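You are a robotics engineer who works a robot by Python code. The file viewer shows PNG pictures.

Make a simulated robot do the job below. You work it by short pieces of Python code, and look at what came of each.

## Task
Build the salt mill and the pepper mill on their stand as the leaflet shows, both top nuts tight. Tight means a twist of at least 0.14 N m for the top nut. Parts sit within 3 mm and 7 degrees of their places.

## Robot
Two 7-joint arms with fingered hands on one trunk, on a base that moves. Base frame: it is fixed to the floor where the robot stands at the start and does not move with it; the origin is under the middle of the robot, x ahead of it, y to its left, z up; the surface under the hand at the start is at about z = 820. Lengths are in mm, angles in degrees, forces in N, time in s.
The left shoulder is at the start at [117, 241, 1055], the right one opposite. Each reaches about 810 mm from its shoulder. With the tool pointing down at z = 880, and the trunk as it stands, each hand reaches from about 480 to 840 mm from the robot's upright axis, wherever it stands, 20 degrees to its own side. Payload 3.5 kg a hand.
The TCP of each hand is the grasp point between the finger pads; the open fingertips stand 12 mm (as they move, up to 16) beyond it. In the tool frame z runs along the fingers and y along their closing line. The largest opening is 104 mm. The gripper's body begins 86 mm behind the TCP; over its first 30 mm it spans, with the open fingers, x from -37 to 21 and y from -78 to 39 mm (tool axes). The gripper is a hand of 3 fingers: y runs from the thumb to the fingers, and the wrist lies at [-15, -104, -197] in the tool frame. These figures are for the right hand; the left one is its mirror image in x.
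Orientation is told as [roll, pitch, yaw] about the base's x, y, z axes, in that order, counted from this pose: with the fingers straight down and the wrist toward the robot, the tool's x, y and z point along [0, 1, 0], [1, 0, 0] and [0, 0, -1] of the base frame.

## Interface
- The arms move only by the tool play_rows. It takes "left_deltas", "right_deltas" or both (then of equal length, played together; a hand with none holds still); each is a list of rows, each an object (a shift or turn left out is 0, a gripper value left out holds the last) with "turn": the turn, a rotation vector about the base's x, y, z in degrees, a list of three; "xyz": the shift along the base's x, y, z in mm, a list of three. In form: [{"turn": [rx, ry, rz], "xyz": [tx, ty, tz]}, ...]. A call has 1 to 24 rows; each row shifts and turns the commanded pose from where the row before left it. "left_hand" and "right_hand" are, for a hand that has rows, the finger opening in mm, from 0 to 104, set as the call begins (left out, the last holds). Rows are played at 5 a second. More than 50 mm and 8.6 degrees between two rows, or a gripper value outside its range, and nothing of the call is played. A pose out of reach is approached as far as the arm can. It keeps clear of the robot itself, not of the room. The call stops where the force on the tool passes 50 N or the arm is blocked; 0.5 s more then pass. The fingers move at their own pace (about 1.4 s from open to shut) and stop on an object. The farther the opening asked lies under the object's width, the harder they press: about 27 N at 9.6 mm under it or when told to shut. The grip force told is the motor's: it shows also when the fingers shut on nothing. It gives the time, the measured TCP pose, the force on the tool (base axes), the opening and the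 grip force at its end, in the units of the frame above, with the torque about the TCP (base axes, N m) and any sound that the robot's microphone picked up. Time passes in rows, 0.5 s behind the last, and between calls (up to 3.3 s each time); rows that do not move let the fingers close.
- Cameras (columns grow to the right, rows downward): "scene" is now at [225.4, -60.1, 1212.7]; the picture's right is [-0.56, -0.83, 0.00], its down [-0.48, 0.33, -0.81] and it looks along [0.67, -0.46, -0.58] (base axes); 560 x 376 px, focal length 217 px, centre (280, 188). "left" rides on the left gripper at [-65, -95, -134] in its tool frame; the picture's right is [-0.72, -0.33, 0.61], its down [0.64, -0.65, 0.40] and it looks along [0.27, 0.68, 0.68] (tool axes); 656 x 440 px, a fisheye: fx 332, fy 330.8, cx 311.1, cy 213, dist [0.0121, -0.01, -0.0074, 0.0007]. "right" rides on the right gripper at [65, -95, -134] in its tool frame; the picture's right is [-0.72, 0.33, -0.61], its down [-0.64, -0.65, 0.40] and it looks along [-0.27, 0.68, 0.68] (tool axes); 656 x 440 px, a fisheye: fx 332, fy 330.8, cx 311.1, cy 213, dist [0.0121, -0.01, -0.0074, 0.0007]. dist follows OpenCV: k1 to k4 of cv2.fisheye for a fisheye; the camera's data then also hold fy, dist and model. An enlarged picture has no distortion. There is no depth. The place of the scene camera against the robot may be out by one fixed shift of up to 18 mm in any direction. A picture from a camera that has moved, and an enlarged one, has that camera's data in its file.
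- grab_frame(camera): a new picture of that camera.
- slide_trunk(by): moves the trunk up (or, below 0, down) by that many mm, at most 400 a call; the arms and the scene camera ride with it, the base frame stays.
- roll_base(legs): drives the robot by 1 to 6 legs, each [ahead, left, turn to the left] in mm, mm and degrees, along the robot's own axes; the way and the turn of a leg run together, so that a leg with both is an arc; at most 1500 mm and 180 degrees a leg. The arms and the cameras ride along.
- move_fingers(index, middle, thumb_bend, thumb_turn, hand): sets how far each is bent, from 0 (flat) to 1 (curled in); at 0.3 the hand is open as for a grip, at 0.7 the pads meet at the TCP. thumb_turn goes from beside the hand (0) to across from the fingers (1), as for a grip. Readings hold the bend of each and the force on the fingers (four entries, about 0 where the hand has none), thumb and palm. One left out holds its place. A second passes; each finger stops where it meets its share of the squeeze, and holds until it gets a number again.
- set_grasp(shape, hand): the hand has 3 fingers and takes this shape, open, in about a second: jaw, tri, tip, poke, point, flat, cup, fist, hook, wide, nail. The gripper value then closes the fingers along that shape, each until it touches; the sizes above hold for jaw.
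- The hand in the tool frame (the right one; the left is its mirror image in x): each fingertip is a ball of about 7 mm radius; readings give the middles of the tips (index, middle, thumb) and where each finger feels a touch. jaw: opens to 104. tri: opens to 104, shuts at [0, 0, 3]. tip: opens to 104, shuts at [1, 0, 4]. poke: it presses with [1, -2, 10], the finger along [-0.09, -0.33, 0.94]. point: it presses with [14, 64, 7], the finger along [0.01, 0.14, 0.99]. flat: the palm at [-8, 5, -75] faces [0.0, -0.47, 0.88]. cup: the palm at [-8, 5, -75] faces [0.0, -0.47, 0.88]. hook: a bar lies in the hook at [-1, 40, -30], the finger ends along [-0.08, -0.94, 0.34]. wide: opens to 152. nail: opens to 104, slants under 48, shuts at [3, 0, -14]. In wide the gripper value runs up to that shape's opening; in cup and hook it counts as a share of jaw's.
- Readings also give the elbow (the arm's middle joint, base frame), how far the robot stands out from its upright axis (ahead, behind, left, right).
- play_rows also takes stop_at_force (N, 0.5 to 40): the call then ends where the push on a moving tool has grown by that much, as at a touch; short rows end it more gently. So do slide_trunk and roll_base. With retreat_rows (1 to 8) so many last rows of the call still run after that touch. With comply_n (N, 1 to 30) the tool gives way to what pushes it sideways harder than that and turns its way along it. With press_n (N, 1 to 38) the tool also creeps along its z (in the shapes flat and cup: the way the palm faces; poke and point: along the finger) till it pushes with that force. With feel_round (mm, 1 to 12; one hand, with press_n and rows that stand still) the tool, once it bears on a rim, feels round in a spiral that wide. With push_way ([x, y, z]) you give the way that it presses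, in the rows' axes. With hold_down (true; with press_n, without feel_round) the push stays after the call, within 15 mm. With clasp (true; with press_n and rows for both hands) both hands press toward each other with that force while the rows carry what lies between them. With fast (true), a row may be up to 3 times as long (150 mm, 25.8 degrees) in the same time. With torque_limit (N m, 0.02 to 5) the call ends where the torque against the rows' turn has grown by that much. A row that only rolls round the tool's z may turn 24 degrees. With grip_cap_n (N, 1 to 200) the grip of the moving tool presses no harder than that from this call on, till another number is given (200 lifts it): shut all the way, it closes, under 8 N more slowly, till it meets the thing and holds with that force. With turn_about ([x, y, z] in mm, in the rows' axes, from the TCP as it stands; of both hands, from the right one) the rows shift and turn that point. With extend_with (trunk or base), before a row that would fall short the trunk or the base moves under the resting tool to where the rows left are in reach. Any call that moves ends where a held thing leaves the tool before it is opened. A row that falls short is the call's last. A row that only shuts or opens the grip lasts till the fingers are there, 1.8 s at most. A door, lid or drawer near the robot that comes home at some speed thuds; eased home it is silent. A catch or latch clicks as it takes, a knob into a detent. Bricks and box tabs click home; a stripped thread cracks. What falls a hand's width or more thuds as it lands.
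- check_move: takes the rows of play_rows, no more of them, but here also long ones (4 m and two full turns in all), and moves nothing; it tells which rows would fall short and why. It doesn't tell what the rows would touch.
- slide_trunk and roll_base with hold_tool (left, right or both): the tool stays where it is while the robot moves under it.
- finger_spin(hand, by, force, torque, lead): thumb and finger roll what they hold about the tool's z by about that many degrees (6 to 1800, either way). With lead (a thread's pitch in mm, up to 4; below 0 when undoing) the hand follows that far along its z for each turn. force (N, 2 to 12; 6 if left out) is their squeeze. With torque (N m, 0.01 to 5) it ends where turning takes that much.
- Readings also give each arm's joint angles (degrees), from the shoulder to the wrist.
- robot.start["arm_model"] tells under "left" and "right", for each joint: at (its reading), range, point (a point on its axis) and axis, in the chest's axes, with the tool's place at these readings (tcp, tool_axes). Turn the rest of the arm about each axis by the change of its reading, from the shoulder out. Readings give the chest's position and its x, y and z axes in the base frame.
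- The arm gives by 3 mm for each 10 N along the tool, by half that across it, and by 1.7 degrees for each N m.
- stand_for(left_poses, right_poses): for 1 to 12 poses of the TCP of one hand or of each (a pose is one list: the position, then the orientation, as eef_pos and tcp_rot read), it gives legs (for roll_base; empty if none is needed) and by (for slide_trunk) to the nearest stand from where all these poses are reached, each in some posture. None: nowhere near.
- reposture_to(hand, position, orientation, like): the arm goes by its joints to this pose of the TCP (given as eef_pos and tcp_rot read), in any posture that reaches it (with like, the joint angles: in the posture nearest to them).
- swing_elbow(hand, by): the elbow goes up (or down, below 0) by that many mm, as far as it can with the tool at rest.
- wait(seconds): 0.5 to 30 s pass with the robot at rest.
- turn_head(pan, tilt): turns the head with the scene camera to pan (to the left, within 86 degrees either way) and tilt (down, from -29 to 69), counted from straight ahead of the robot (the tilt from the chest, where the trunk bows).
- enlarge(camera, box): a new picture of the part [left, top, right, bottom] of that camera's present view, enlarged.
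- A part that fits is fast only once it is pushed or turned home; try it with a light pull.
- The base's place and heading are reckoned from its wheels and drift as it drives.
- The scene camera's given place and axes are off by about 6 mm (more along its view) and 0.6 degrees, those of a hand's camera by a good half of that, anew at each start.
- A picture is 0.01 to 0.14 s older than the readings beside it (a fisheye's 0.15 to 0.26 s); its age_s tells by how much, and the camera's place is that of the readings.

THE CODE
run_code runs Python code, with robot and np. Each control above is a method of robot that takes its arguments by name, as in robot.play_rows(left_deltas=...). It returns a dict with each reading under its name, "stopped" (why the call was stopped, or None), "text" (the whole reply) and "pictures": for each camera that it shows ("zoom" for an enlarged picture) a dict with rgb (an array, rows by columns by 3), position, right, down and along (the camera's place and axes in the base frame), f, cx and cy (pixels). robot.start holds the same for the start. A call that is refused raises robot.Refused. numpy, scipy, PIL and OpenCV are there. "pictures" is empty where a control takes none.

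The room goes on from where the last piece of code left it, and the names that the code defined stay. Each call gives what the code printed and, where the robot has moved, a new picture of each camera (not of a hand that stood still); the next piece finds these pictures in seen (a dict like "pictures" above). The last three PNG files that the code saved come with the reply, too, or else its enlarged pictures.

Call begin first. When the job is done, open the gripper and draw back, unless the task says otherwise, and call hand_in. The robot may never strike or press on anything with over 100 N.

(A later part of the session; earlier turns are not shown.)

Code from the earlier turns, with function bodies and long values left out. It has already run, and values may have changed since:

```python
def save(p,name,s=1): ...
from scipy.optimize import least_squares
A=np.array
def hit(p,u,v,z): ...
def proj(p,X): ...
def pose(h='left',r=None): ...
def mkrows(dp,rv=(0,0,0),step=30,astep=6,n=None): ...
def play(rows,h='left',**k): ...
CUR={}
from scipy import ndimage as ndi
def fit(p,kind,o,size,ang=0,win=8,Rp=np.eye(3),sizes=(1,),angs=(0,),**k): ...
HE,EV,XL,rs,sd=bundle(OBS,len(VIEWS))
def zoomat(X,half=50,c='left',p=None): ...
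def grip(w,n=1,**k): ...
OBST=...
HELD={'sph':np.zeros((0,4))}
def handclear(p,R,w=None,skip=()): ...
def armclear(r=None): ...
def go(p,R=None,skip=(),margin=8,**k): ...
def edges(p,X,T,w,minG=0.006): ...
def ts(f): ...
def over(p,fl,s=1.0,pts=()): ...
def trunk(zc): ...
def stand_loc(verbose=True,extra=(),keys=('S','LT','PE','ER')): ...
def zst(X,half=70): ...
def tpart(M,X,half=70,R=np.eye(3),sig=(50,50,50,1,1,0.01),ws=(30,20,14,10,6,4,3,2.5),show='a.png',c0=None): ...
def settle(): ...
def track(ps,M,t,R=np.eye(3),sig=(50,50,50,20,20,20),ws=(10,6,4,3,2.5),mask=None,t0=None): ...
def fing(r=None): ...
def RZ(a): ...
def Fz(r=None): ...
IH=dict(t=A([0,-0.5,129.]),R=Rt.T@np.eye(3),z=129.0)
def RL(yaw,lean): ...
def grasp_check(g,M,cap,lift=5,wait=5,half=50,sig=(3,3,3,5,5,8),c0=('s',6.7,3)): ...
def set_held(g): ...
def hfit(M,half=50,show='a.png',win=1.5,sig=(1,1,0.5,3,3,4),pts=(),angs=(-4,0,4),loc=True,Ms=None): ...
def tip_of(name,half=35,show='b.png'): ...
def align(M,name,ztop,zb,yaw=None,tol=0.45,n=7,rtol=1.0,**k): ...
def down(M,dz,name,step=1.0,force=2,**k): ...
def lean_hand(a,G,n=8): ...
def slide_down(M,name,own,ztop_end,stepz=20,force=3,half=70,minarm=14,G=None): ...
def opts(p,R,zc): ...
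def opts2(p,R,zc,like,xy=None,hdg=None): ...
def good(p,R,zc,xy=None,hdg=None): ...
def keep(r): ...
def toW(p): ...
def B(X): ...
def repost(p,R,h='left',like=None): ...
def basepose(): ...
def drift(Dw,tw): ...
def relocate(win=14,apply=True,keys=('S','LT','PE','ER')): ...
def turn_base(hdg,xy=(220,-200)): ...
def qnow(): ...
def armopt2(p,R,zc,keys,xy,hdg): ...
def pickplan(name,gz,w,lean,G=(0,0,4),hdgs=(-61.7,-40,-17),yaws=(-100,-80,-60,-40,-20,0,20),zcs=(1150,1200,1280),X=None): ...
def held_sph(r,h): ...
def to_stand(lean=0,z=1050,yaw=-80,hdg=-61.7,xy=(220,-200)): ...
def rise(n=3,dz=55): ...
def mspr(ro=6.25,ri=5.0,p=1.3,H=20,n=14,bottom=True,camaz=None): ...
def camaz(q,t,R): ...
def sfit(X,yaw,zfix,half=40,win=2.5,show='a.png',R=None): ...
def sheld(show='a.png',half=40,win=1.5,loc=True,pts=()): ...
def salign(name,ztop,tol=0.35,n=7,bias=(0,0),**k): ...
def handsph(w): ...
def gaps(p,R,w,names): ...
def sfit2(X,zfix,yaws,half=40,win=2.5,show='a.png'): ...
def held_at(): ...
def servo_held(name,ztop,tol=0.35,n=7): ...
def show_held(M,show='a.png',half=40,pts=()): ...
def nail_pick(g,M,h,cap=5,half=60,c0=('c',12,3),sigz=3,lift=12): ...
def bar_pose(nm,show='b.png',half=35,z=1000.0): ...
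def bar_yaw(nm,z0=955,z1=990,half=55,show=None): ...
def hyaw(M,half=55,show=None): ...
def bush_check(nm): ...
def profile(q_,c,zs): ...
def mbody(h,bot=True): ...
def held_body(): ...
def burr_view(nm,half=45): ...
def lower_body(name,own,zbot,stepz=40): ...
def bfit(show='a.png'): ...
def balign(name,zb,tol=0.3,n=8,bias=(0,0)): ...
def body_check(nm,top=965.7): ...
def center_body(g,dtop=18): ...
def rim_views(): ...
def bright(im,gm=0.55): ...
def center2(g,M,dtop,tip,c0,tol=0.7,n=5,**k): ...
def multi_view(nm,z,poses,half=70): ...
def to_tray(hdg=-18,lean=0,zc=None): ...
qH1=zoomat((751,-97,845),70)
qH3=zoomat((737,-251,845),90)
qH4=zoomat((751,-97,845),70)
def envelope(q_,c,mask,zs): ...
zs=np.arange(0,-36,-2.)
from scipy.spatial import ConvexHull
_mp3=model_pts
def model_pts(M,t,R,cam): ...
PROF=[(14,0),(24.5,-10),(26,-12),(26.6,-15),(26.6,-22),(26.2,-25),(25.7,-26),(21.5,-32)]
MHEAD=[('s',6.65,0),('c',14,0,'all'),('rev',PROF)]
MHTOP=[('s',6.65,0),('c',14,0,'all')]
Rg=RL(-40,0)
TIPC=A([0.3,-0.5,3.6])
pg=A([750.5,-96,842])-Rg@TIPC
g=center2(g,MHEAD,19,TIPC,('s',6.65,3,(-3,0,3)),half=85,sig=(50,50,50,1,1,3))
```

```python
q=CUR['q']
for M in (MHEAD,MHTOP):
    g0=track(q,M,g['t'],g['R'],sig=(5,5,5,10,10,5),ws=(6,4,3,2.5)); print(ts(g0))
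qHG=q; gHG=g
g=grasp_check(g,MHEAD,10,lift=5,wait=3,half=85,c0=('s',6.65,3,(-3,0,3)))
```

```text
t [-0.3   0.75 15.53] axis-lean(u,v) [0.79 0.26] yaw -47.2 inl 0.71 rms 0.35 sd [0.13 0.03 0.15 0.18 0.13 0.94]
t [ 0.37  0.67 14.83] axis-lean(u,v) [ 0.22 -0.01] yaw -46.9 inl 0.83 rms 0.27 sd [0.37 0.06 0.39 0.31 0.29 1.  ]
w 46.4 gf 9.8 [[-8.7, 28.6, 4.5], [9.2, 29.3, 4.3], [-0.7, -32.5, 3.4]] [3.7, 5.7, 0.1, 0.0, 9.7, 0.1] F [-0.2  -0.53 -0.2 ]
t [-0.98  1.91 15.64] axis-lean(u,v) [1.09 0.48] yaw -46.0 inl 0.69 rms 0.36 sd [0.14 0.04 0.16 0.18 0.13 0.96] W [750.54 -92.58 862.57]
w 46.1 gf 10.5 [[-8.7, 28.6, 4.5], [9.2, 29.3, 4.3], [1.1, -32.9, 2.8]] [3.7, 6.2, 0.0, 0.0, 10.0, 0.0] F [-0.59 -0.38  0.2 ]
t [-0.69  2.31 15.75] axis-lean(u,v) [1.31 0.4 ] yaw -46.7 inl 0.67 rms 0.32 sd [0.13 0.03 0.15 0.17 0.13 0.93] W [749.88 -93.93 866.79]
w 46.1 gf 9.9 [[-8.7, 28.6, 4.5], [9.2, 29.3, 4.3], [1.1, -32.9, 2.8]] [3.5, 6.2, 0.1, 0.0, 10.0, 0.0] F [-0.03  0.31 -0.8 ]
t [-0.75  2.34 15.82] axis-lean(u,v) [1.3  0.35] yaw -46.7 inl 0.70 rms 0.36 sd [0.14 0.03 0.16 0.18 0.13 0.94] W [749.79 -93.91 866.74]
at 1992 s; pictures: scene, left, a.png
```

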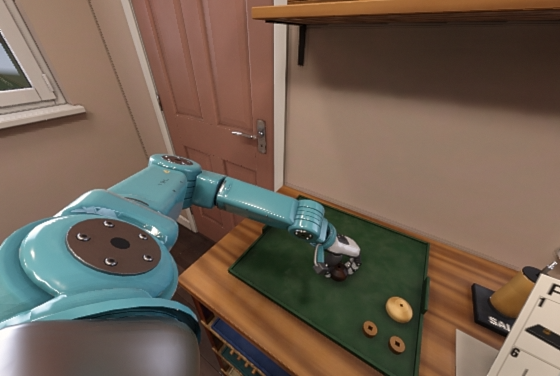

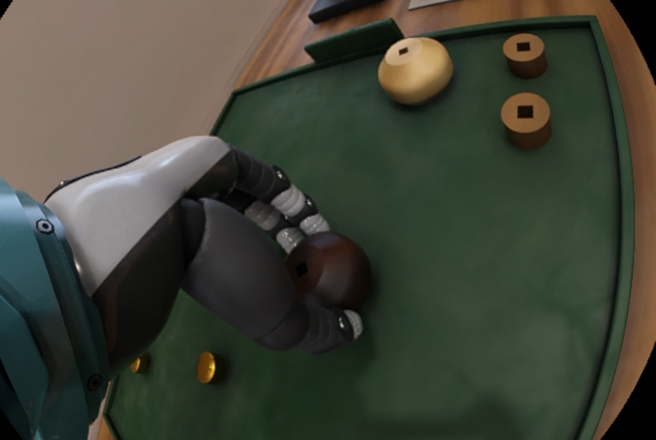

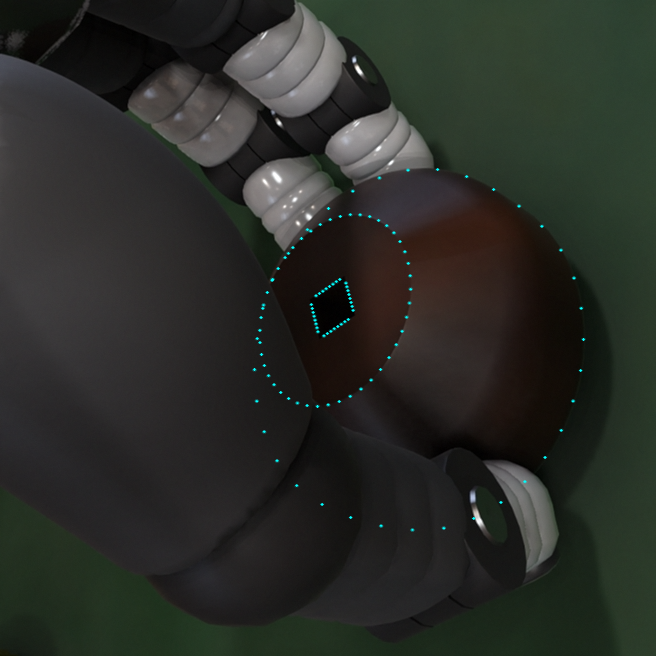

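```python
views=[]
g0=track(qHG,MHTOP,gHG['t'],gHG['R'],sig=(5,5,5,0.3,0.3,5),ws=(6,4,3,2.5)); print(ts(g0)); views.append((qHG,g0))
for q_,X,yw in ((qH1,(749.89,-94.24,861),-47),(qH3,(736.85,-249.4,861),18.5),(qH4,(736.85,-249.4,861),18.5)):
    try:
        g0=track(q_,MHTOP,A(X,float),RZ(yw),sig=(5,5,5,0.3,0.3,5),ws=(6,4,3,2.5)); print(ts(g0))
        if g0['inl']>0.6: views.append((q_,g0))
    except Exception as e: print(e)
P0=A([(24.5,-10),(26,-12),(26.6,-15),(26.6,-22),(26.2,-25),(25.7,-26),(21.5,-32)])
x=np.zeros(P0.size)
def mk(x): return [('rev',[(14,0)]+[tuple(v) for v in P0+x.reshape(-1,2)],120)]
for it in range(3):
    E=[]
    for q_,g0 in views:
        L,T=model_pts(mk(x),g0['t'],g0['R'],A(q_['position'])); e,n,ok=edges(q_,g0['t']+L@g0['R'].T,T@g0['R'].T,4 if it==0 else 3); E.append(e[ok])
    def res(x):
        out=[]
        for (q_,g0),e in zip(views,E):
            a=np.linspace(0,2*np.pi,180,endpoint=False); P=np.vstack([np.c_[r*np.cos(a),r*np.sin(a),z+0*a] for r,z in mk(x)[0][1]])
            eq=ConvexHull(proj(q_,g0['t']+P@g0['R'].T)).equations; out.append((e@eq[:,:2].T+eq[:,2]).max(1))
        r=np.concatenate(out); return np.r_[np.sign(r)*np.sqrt(np.log1p((r/0.6)**2)),x/0.7]
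    s=least_squares(res,x,diff_step=None); x=s.x; print(np.round(P0+x.reshape(-1,2),2).tolist(),s.cost)
PROF=mk(x)[0][1]; MHEAD=[('s',6.65,0),('c',14,0,'all'),('rev',PROF)]
for q_,g0 in views: print(ts(track(q_,MHEAD,g0['t'],g0['R'],sig=(5,5,5,10,10,5),ws=(4,3,2.5))))
for M in (MHEAD,MHTOP): print('held',ts(track(CUR['q'],M,g['t'],g['R'],sig=(5,5,5,10,10,5),ws=(6,4,3,2.5))))
```

```text
t [ 0.15  0.7  15.06] axis-lean(u,v) [0.5  0.12] yaw -46.9 inl 0.83 rms 0.28 sd [0.31 0.05 0.33 0.22 0.21 1.01]
t [750.06 -94.52 860.66] axis-lean(u,v) [ 0.05 -0.03] yaw -47.1 inl 0.95 rms 0.15 sd [0.13 0.22 0.27 0.19 0.18 0.81]
t [ 736.97 -249.73  860.56] axis-lean(u,v) [-0.04  0.01] yaw 18.6 inl 0.92 rms 0.15 sd [0.14 0.35 0.45 0.25 0.25 1.19]
need at least one array to concatenate
[[24.5, -10.0], [25.51, -10.3], [26.81, -14.0], [27.02, -22.08], [26.84, -24.72], [25.81, -26.36], [21.5, -32.0]] 159.37462006584187
[[24.5, -10.0], [25.32, -9.98], [26.82, -13.97], [27.04, -21.92], [26.85, -24.74], [25.92, -26.22], [21.5, -32.0]] 125.5464297916228
[[24.5, -10.0], [25.24, -9.86], [26.79, -13.81], [27.03, -21.92], [26.84, -24.83], [25.95, -26.21], [21.5, -32.0]] 119.87159651624559
t [ 0.54  0.65 14.66] axis-lean(u,v) [0.03 0.02] yaw -46.8 inl 0.74 rms 0.28 sd [0.13 0.03 0.16 0.15 0.12 0.95]
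t [750.08 -94.56 860.62] axis-lean(u,v) [ 0.02 -0.13] yaw -46.8 inl 0.89 rms 0.24 sd [0.06 0.1  0.13 0.1  0.1  0.81]
t [ 736.85 -249.4   860.99] axis-lean(u,v) [ 0.01 -0.01] yaw 18.5 inl 0.94 rms 0.23 sd [0.06 0.15 0.2  0.16 0.16 1.17]
held t [ 0.07  2.25 14.97] axis-lean(u,v) [0.51 0.05] yaw -46.9 inl 0.71 rms 0.30 sd [0.15 0.03 0.17 0.17 0.13 0.96]
held t [-0.01  2.26 15.04] axis-lean(u,v) [0.71 0.11] yaw -46.7 inl 0.82 rms 0.25 sd [0.35 0.05 0.38 0.31 0.29 0.98]
at 1992 s; pictures: none, as the robot has not moved
```

```python
g=track(CUR['q'],MHEAD,g['t'],g['R'],sig=(5,5,5,10,10,5),ws=(6,4,3,2.5)); set_held(g); OBST.pop('headD'); held_sph(27,33.4); HELD['sph']=A([[*(IH['t']+IH['R']@A([0,0,-14])),27]]); print(IH)
play(mkrows((0,0,30),step=5),stop_at_force=3)
rise(2,55)
to_stand(0,z=1056,yaw=-80)
print(pose(),qnow(),armclear())
```

```text
{'t': array([  1.75,  -1.38, -14.97]), 'R': array([[-0.12,  0.99,  0.01],
       [ 0.99,  0.12,  0.01],
       [ 0.01,  0.01, -1.  ]])}
[750.81 -96.81 936.9 ] [0.36 0.17 0.3 ] (np.float64(274.2374851343167), 'nut1') [ 60.2  73.8 -65.2 121.5  56.1 -53.9  34.8]
[750.54 -96.71 992.  ] [-0.13  0.05 -0.7 ] (np.float64(230.64059546023958), 'shelf') [ 65.9  74.7 -60.7 123.4  64.4 -61.3  32.3]
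q [ 72.9 114.3 -68.1 111.7 113.9 -52.4 -24.9]
base (array([ 217.52, -203.64,    0.  ]), np.float64(-61.37487871805577)) None
relocate ['S', 'LT', 'PE', 'ER'] seen-true [0.07 3.3  0.  ] fix [ 0.95 -1.29 -0.19]
loc ['S', 'LT', 'PE', 'ER'] dx [-0.06  0.54 -1.    0.03 -0.02 -0.01] maxres 0.36 TCP [ 833.55 -264.16 1054.55] [ -0.43   0.46 -79.92]
w 44.1 gf 10.3 [[-8.3, 28.3, 3.7], [9.3, 29.9, 4.4], [0.1, -33.3, 3.2]] [3.2, 6.3, 0.0, 0.0, 9.7, 0.1] F [-0.07 -0.58 -0.2 ]
(array([ 833.37, -264.91, 1054.4 ]), array([[ 0.98,  0.18, -0.01],
       [ 0.18, -0.98,  0.01],
       [-0.01, -0.01, -1.  ]])) [ 72.9 114.3 -68.  111.8 113.8 -52.5 -24.8] (np.float64(108.89651770422958), 'shelf')
at 2007 s; pictures: scene, right, left, 4332_zoom.png, 4333_zoom.png, 4334_zoom.png
```

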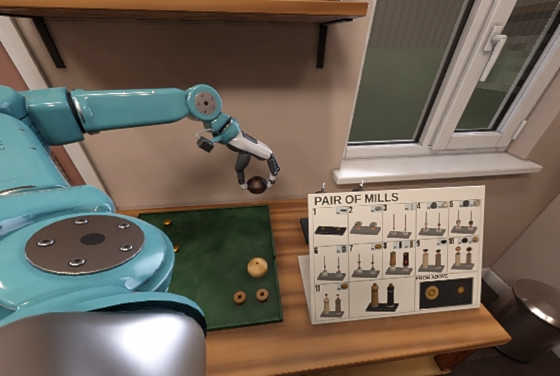

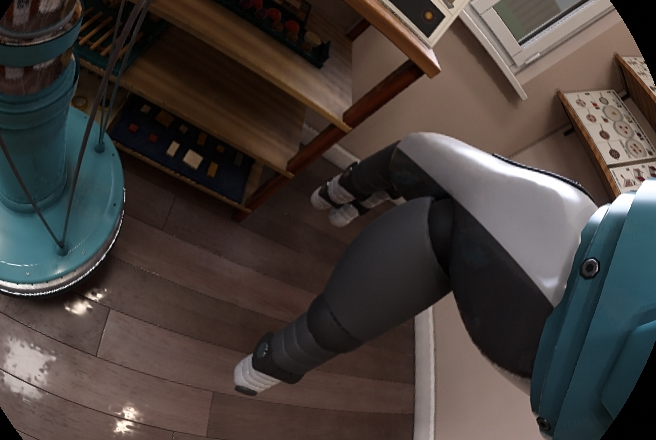

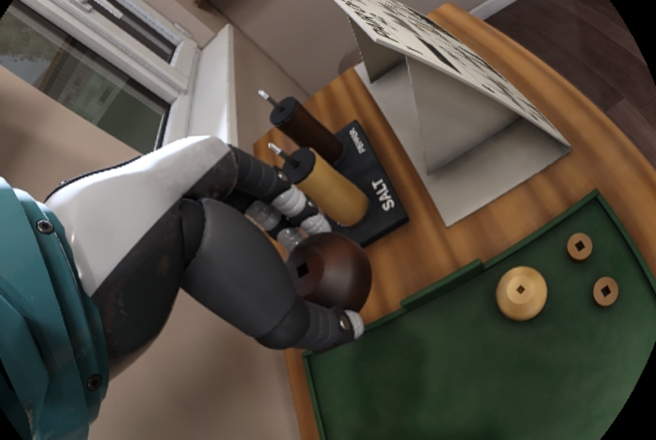

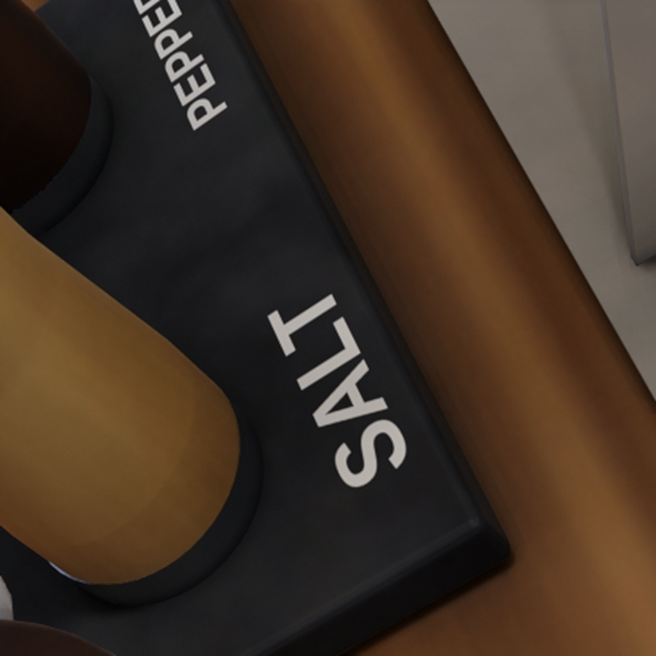

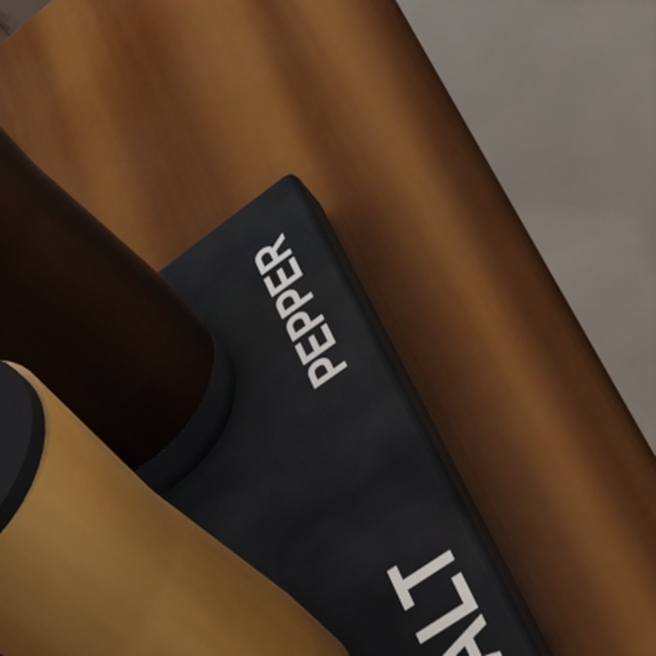

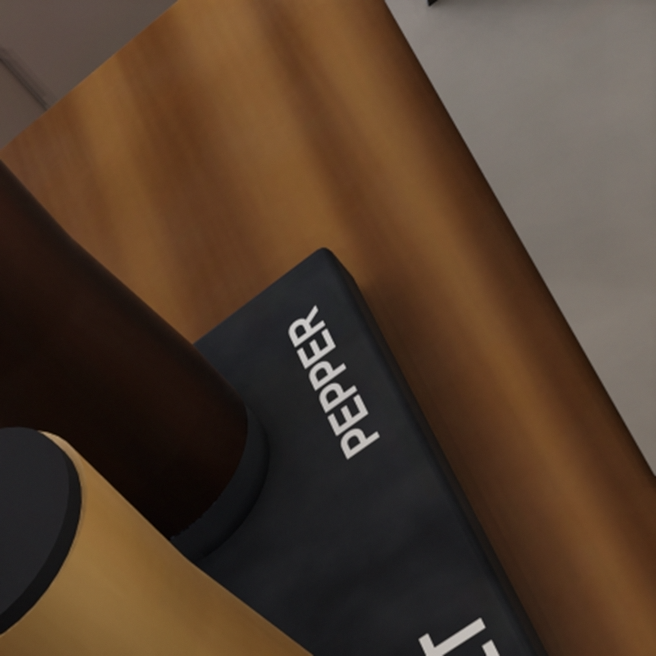

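```python
z1=robot.enlarge(camera='scene',box=[405,232,490,317])['pictures']['zoom']; z2=robot.enlarge(camera='scene',box=[305,245,420,330])['pictures']['zoom']
save(z1,'a.png'); save(z2,'b.png')
```

```text
at 2007 s; pictures: a.png, b.png
```

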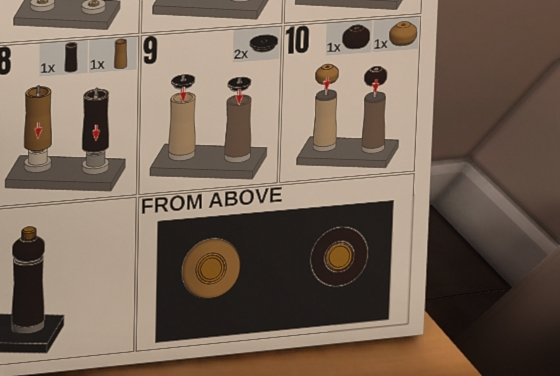

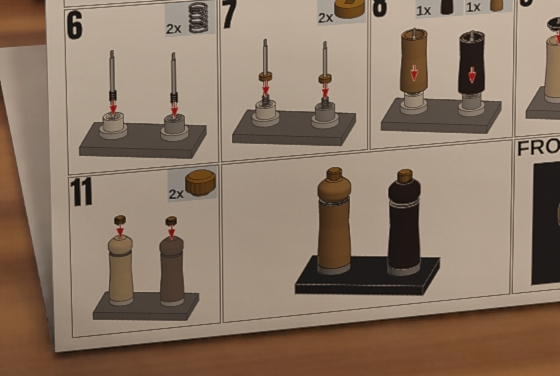

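```python
go((865,-390,1056),RL(-82,0),step=15); trunk(1160); print(pose()[0],qnow(),armclear())
kb=dict(half=85,angs=(0,),sig=(1,1,0.5,2,2,2),win=1.0)
g=hfit(MHEAD,**kb); print(ts(g),IH['t'])
Rt=pose()[1]; pt=A([*XL['pep'][:2],1016+33.4+12])-Rt@IH['t']; print(pt)
go((pt[0],pt[1],1056),step=15); settle(); print(qnow(),armclear())
stand_loc(); g=hfit(MHEAD,**kb); print(ts(g),IH['t'])
```

```text
[ 865.06 -391.22 1056.9 ] [ 78.7  89.  -50.6  97.8  99.4 -71.9 -11.6] (np.float64(105.98185707892162), 'shelf')
t [ 865.2  -386.82 1072.46] axis-lean(u,v) [-1.01 -0.67] yaw -88.8 inl 0.68 rms 0.22 sd [0.08 0.1  0.14 0.13 0.14 0.74] [  1.29  -1.9  -14.84]
[ 878.86 -578.47 1046.57]
[ 91.   50.1 -52.4  63.9  77.9 -78.4 -12.2] (np.float64(65.19422406068983), 'leaf')
loc ['S', 'LT', 'PE', 'ER'] dx [-0.69  1.39  0.1  -0.14 -0.11 -0.05] maxres 0.17 TCP [ 877.65 -577.73 1055.37] [  0.27  -0.05 -81.99]
t [ 878.31 -575.15 1070.35] axis-lean(u,v) [-2.01 -0.44] yaw -88.4 inl 0.70 rms 0.24 sd [0.09 0.1  0.15 0.14 0.15 0.74] [  1.09  -2.46 -14.98]
at 2015 s; pictures: scene, right, left, a.png
```

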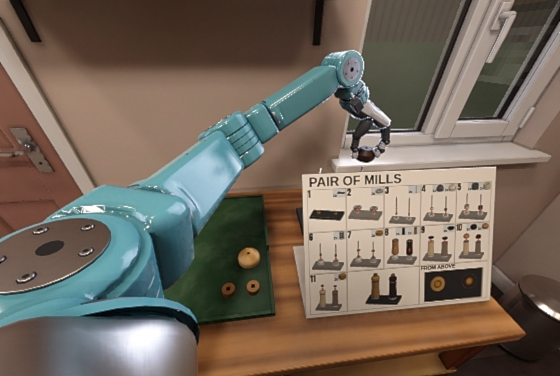

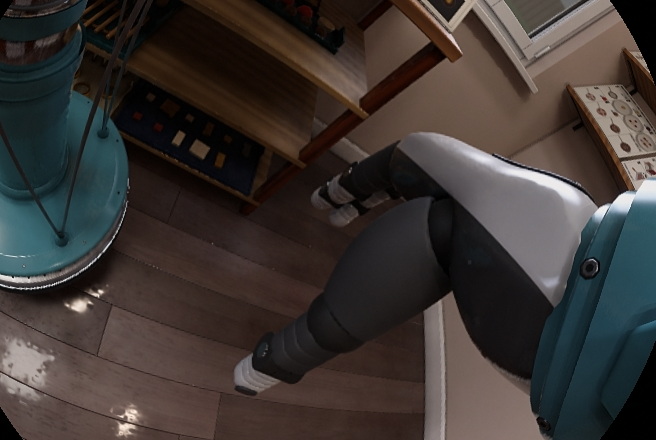

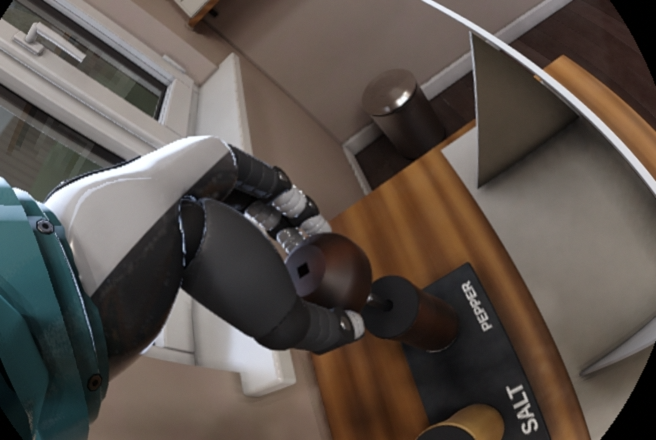

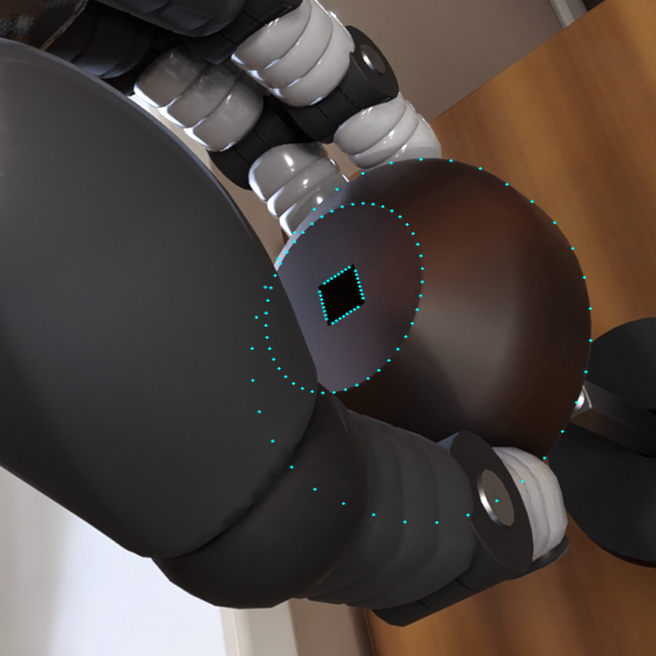

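```python
fing(); g=align(MHEAD,'pep',1052.4,33.4,yaw=1,tol=0.4,rtol=0.8,**kb); print(ts(g),IH['t']); fing(); print(qnow(),armclear())
```

```text
w 45.1 gf 9.8 [[-9.4, 27.1, 3.6], [8.8, 28.6, 3.5], [0.2, -33.6, 3.2]] [3.6, 6.6, 0.0, 0.1, 10.2, 0.0] F [ 0.15  0.4  -0.3 ]
  bottom err [-0.29  1.58 17.81] rot [-0.43  2.06 -0.66] inl 0.69 F [-0.08  0.18 -0.8 ]
  bottom err [-0.18  1.42  0.6 ] rot [-0.42 -0.3  -0.13] inl 0.67 F [-0.36 -0.17  0.1 ]
  bottom err [ 0.23 -0.01  0.64] rot [-0.29 -0.58 -0.2 ] inl 0.67 F [-0.16  0.59 -0.8 ]
t [ 880.38 -576.55 1053.03] axis-lean(u,v) [ 0.58 -0.28] yaw -88.8 inl 0.67 rms 0.26 sd [0.09 0.12 0.17 0.14 0.17 0.76] [  1.15  -2.7  -15.38]
w 45.0 gf 9.9 [[-8.4, 27.0, 4.3], [8.8, 28.6, 3.5], [0.2, -33.6, 3.2]] [3.7, 6.5, 0.0, 0.0, 10.1, 0.0] F [-0.16  0.59 -0.8 ]
[ 89.1  49.5 -51.7  61.4  79.5 -77.2 -14.3] (np.float64(58.35626604662271), 'leaf')
at 2019 s; pictures: scene, left, a.png
```

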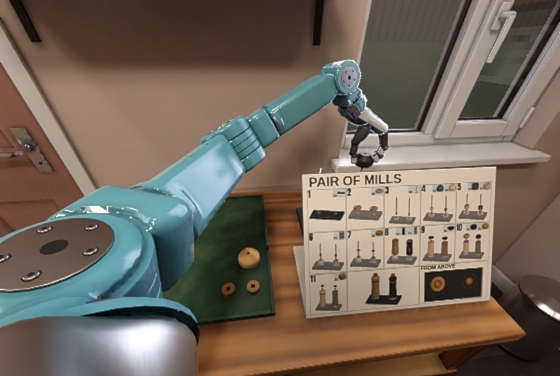

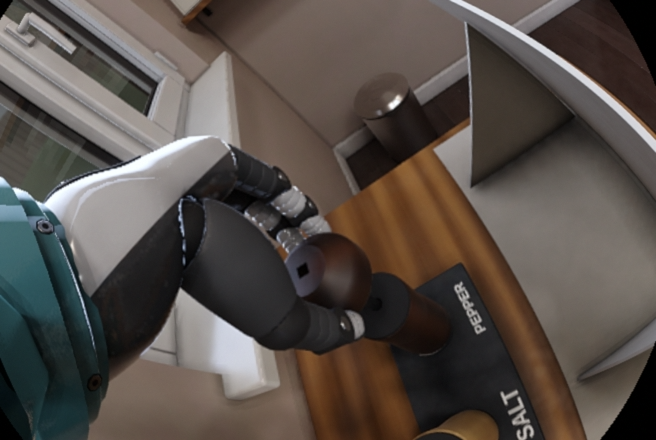

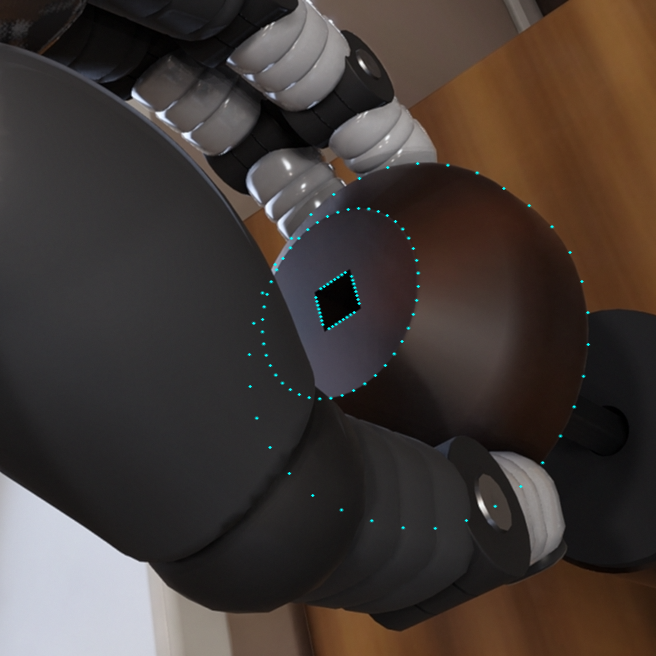

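```python
g=down(MHEAD,16,'pep',step=1.0,force=2,**kb)
if g['t'][2]<1040:
    g=align(MHEAD,'pep',1036.4,33.4,yaw=1,tol=0.35,rtol=1.0,n=4,**kb)
fing()
```

```text
top [   0.45   -1.01 1036.67] lean [ 0.89 -0.52] yaw -88.4 inl 0.66 F [-0.29  0.64 -0.8 ] in hand [  1.1   -2.58 -15.46]
  bottom err [-0.1  -0.57  0.32] rot [-0.64 -0.85 -0.51] inl 0.68 F [-0.54 -0.02 -0.8 ]
  bottom err [ 0.88  0.69 -0.03] rot [-0.58 -1.01  0.07] inl 0.67 F [-0.06  0.85 -0.1 ]
  bottom err [-0.34 -0.59 -0.16] rot [-0.09  0.11  0.39] inl 0.67 F [-0.37 -0.39  0.3 ]
  bottom err [ 0.66  0.15 -0.54] rot [-0.03  0.05  0.42] inl 0.66 F [-0.32 -0.26 -0.3 ]
w 45.6 gf 9.3 [[-8.4, 27.0, 4.3], [9.5, 28.1, 3.0], [0.9, -34.0, 3.1]] [3.6, 6.8, 0.0, 0.0, 10.1, 0.0] F [-0.32 -0.26 -0.3 ]
at 2028 s; pictures: scene, left, a.png
```

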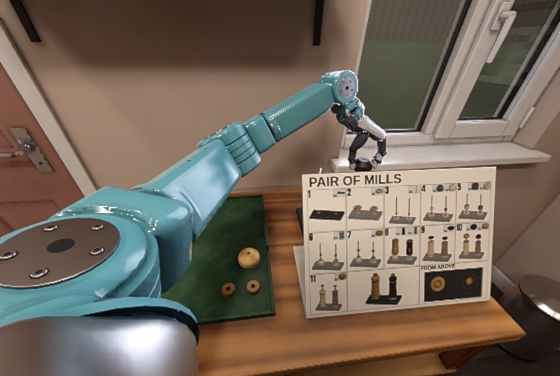

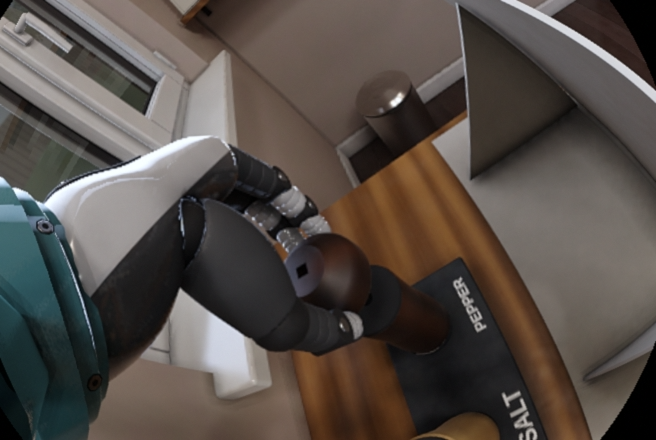

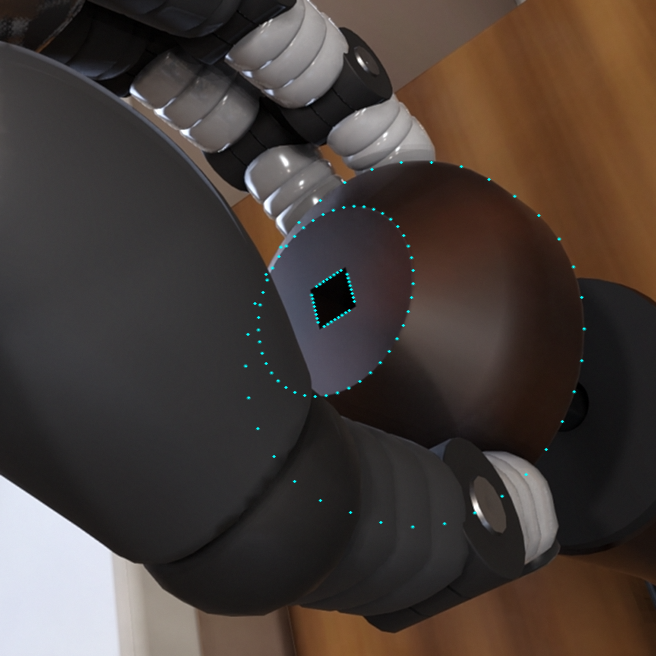

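```python
g=down(MHEAD,9,'pep',step=0.75,force=2,**kb); print(armclear())
```

```text
top [   0.18   -0.99 1027.77] lean [ 0.03 -0.25] yaw -89.4 inl 0.67 F [ 0.42  0.52 -0.1 ] in hand [  1.54  -2.56 -15.64]
(np.float64(53.431052404370625), 'leaf')
at 2031 s; pictures: scene, left, a.png
```

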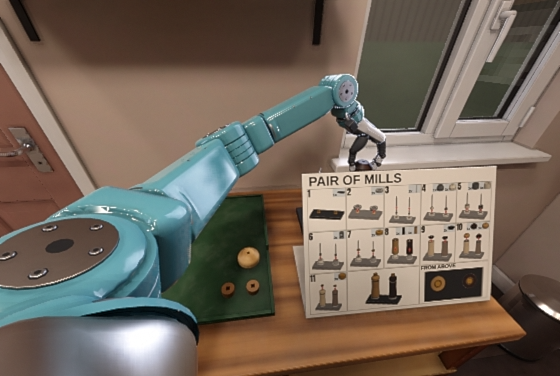

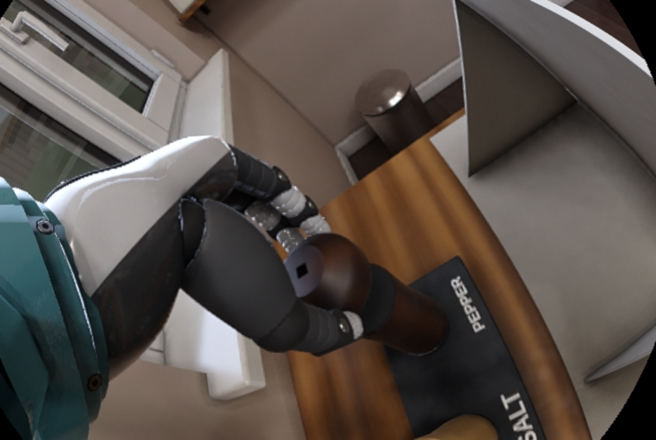

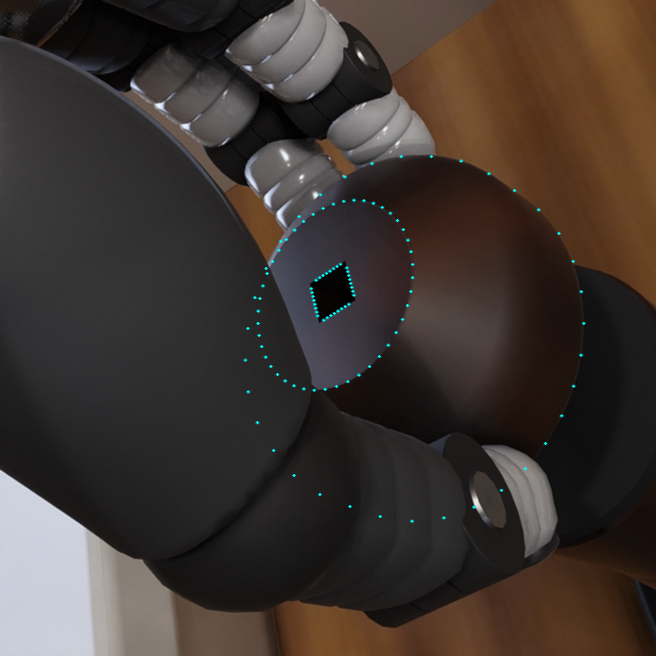

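```python
g=down(MHEAD,12,'pep',step=1.0,force=2,**kb)
MH2=[('c',14,0,'all'),('rev',PROF)]
if g['t'][2]<1018:
    g=down(MH2,g['t'][2]-1002.4+1.5,'pep',step=0.75,force=2.5,**kb)
print(armclear()); fing()
```

```text
top [   0.63   -0.54 1016.8 ] lean [1.37 0.17] yaw -89.2 inl 0.65 F [ 0.7  -0.56 -0.9 ] in hand [  1.89  -2.42 -15.34]
!! stopped in row 22 (left hand): the force on the tool changed by as much as was asked; the commanded pose now lies on the row's line, as far along as the tool got []
  top [  -1.52    0.08 1003.36] lean [-0.3   0.16] yaw -89.2 inl 0.57 F [0.82 0.37 1.1 ] in hand [  0.78  -2.95 -15.93]
(np.float64(46.4790064580174), 'leaf')
w 46.0 gf 9.7 [[-8.6, 27.3, 4.2], [7.5, 27.7, 3.2], [0.3, -33.6, 2.9]] [3.3, 6.3, 0.1, 0.0, 9.6, 0.0] F [0.82 0.37 1.1 ]
at 2040 s; pictures: scene, left, a.png
```

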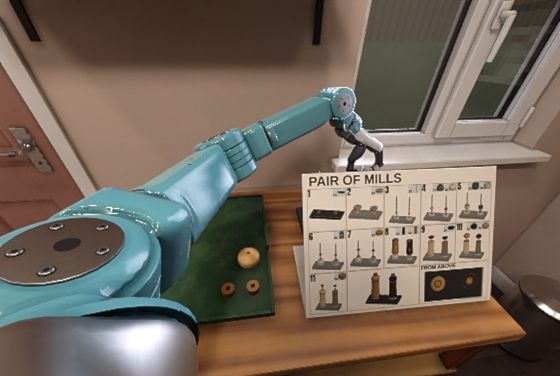

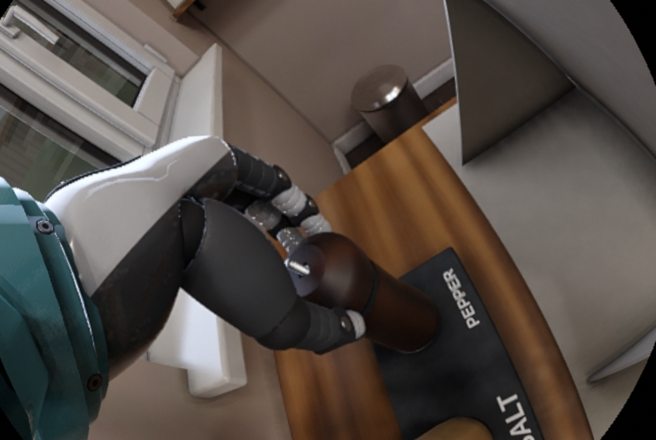

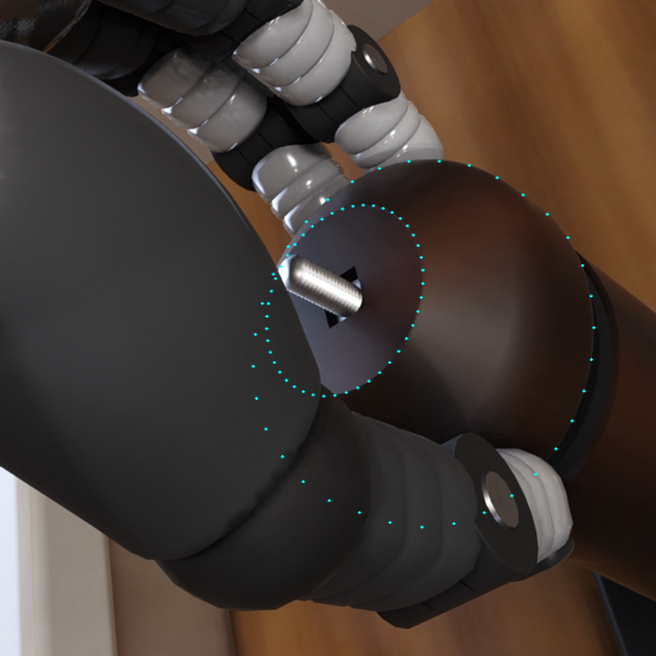

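```python
grip(68,3); settle(); fing(); HELD['sph']=np.zeros((0,4))
OBST['bP']=(879.8,-576.5,27.2,1003)
r=play(mkrows((0,0,45),step=5),stop_at_force=3); settle(); stand_loc()
q=zst(A([*XL['pep'][:2],1000]),70); g=track(q,MH2,A([*XL['pep'][:2],1002.4]),np.eye(3),sig=(0.5,0.5,5,3,3,0.01),ws=(8,6,4,3,2.5)); print(ts(g)); save(over(q,[g]),'a.png')
```

```text
w 68.6 gf 0.1 [[-8.9, 40.9, 4.2], [8.9, 40.9, 3.1], [0.0, -41.7, 2.1]] [0.0, 0.1, 0.1, 0.0, 0.0, 0.1] F [-0.35  0.28  0.7 ]
loc ['S', 'LT', 'PE', 'ER'] dx [-0.18  0.04 -1.53 -0.1  -0.04 -0.1 ] maxres 0.20 TCP [ 879.07 -578.47 1032.11] [ -1.14  -0.7  -82.53]
t [ 879.02 -577.25 1002.43] axis-lean(u,v) [ 0.12 -0.22] yaw 0.0 inl 0.87 rms 0.24 sd [0.06 0.07 0.14 0.11 0.11 0.01]
at 2046 s; pictures: scene, left, a.png
```

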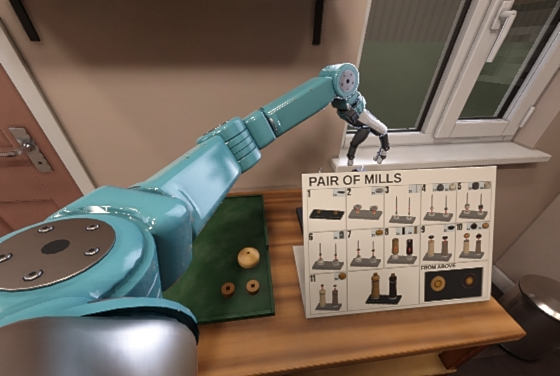

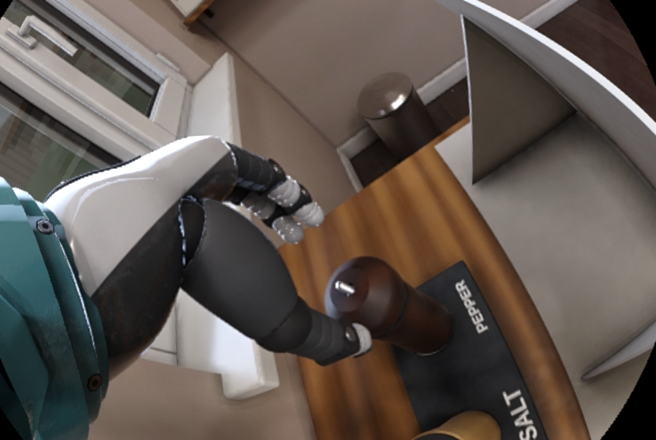

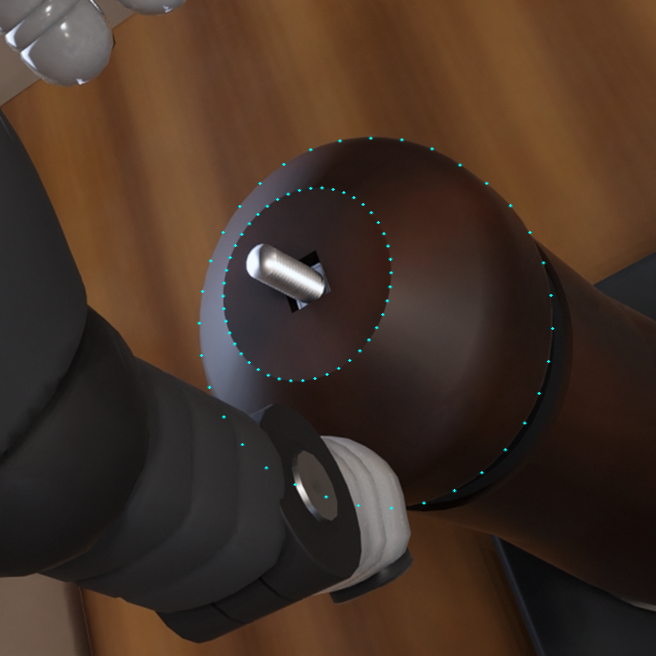

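```python
p=pose()[0]; go((p[0],p[1],1052),RL(-82,0),step=8,margin=0); go((865,-390,1052),step=18)
to_tray(-21,0,1220)
print(good((737,-250,846),RL(-45,0),1220),good((737,-250,846),RL(-20,0),1220),handclear((737,-250,846),RL(-45,0),skip=('headL',)),handclear((737,-250,846),RL(-20,0),skip=('headL',)))
print(pose()[0],qnow())
```

```text
base (array([ 213.76, -202.78,    0.  ]), np.float64(-21.06260329245839)) None
q [ 70.6 103.9 -64.1 108.1 101.8 -52.2 -10.1]
(37, array([ 28.,  22., -28., 107.,  24., -76.,  11.])) (36, array([ 51.,  36., -66., 108.,  20., -79.,  66.])) (np.float64(29.86596941203713), 'h1') (np.float64(23.306037109453115), 'h2')
[ 766.33  119.27 1050.9 ] [ 70.6 103.9 -64.1 108.1 101.8 -52.2 -10.1]
at 2055 s; pictures: scene, right, left
```

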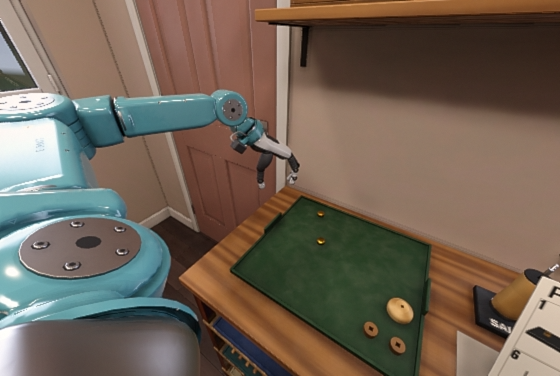

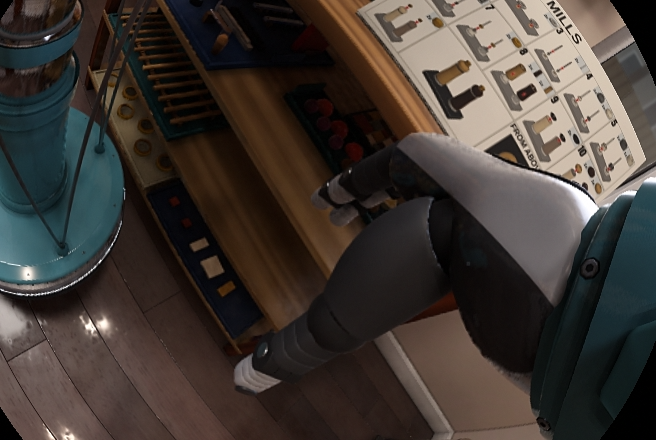

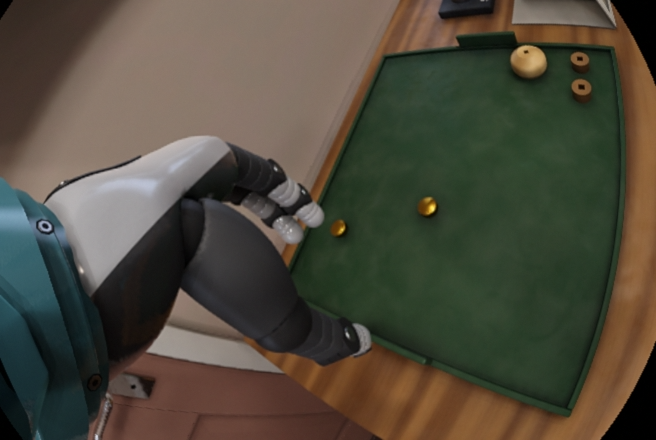

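```python
go((790,-60,960),RL(-55,0),step=18); go((770,-190,915),RL(-45,0),step=15); settle(); print(qnow(),armclear())
g=tpart(MHEAD,(736.8,-250,861),half=75,R=RZ(18.5),c0=('s',6.65,7,(-3,0,3)),sig=(50,50,50,1,1,3))
qR1=zoomat(g['W']+A([20,-25,-20]),110); save(bright(qR1['rgb'],0.7),'b.png'); gR1=g
```

```text
[ 65.2  54.8 -70.2 109.3  52.1 -57.6  33.2] (np.float64(225.76568614220923), 'leaf')
t [-33.41 -63.37 -55.12] axis-lean(u,v) [-0.03 -0.03] yaw 18.1 inl 0.90 rms 0.23 sd [0.07 0.07 0.16 0.13 0.13 0.87] W [ 736.44 -253.85  861.3 ]
at 2061 s; pictures: scene, left, a.png, b.png
```

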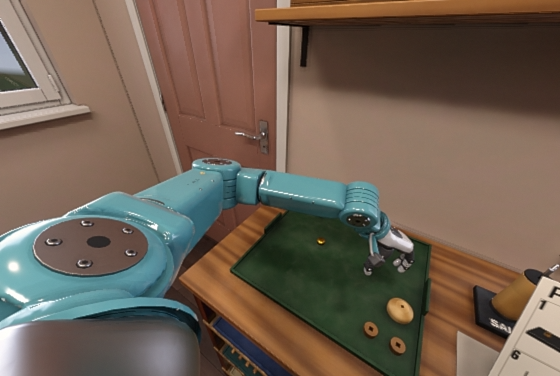

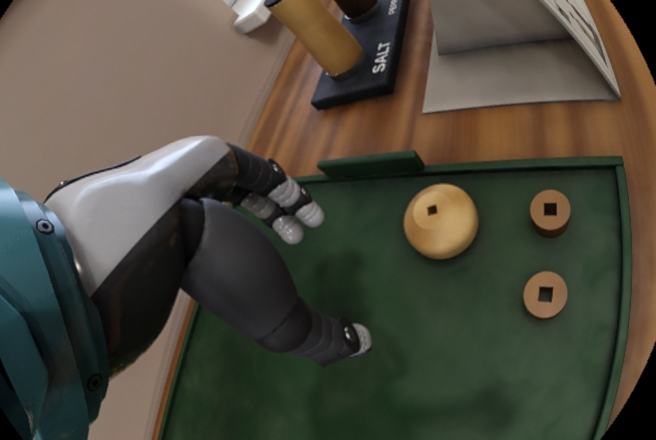

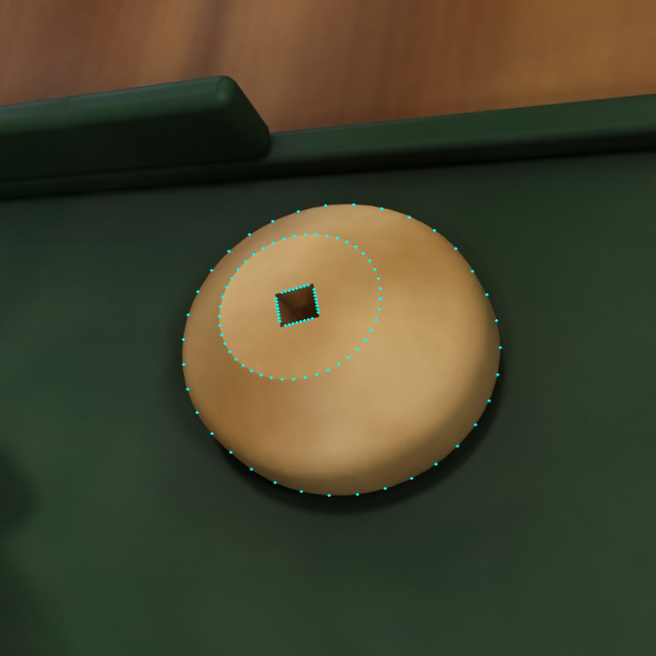

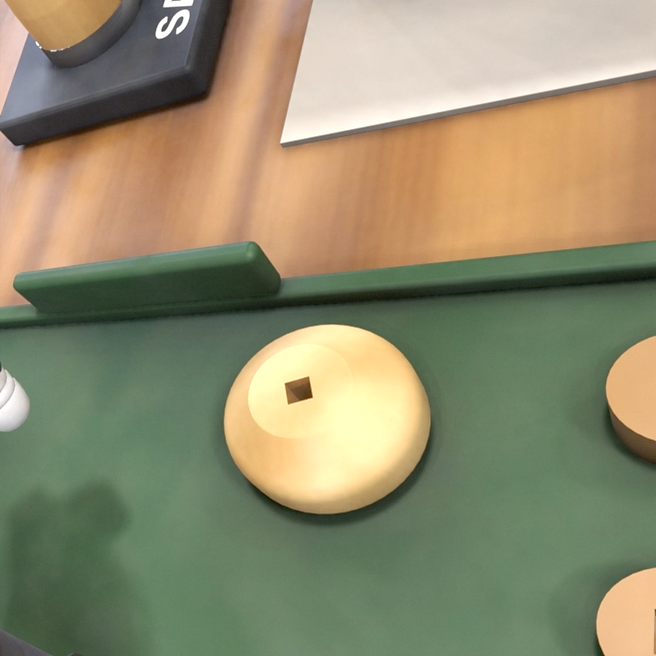

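```python
Hc=gR1['W']
for nm,u,v,z in (('rim foot',400,297,827.8),('rim foot',600,284,827.8),('rim foot',200,314,827.8),('rim top in',400,283,835),('handle foot',275,296,835),('handle foot',150,305,835),('handle top in',250,255,850),('handle top in',150,265,850),('handle top out',252,242,850)):
    print(nm,hit(qR1,u,v,z+Hc[2]-861.2)-A([Hc[0],Hc[1],0]))
for yw in (-20,-30,-40,-45,-50):
    R=RL(yw,0); print(yw,[ (R@A([x,38+0.5,0]))[:2].round(1) for x in (-9,9)], armopt2.__doc__ if False else '')
```

```text
rim foot [-11.81 -46.7  827.9 ]
rim foot [-60.77 -46.4  827.9 ]
rim foot [ 55.12 -45.43 827.9 ]
rim top in [-13.47 -47.28 835.1 ]
handle foot [ 24.64 -46.17 835.1 ]
handle foot [ 72.33 -46.52 835.1 ]
handle top in [ 28.55 -53.26 850.1 ]
handle top in [ 66.   -53.97 850.1 ]
handle top out [ 28.82 -58.24 850.1 ]
-20 [array([ 33.1, -21.6]), array([39.3, -4.7])] 
-30 [array([ 28.8, -27. ]), array([ 37.8, -11.5])] 
-40 [array([ 23.7, -31.6]), array([ 35.3, -17.9])] 
-45 [array([ 20.9, -33.6]), array([ 33.6, -20.9])] 
-50 [array([ 17.9, -35.3]), array([ 31.6, -23.7])]
at 2061 s; pictures: none, as the robot has not moved
```

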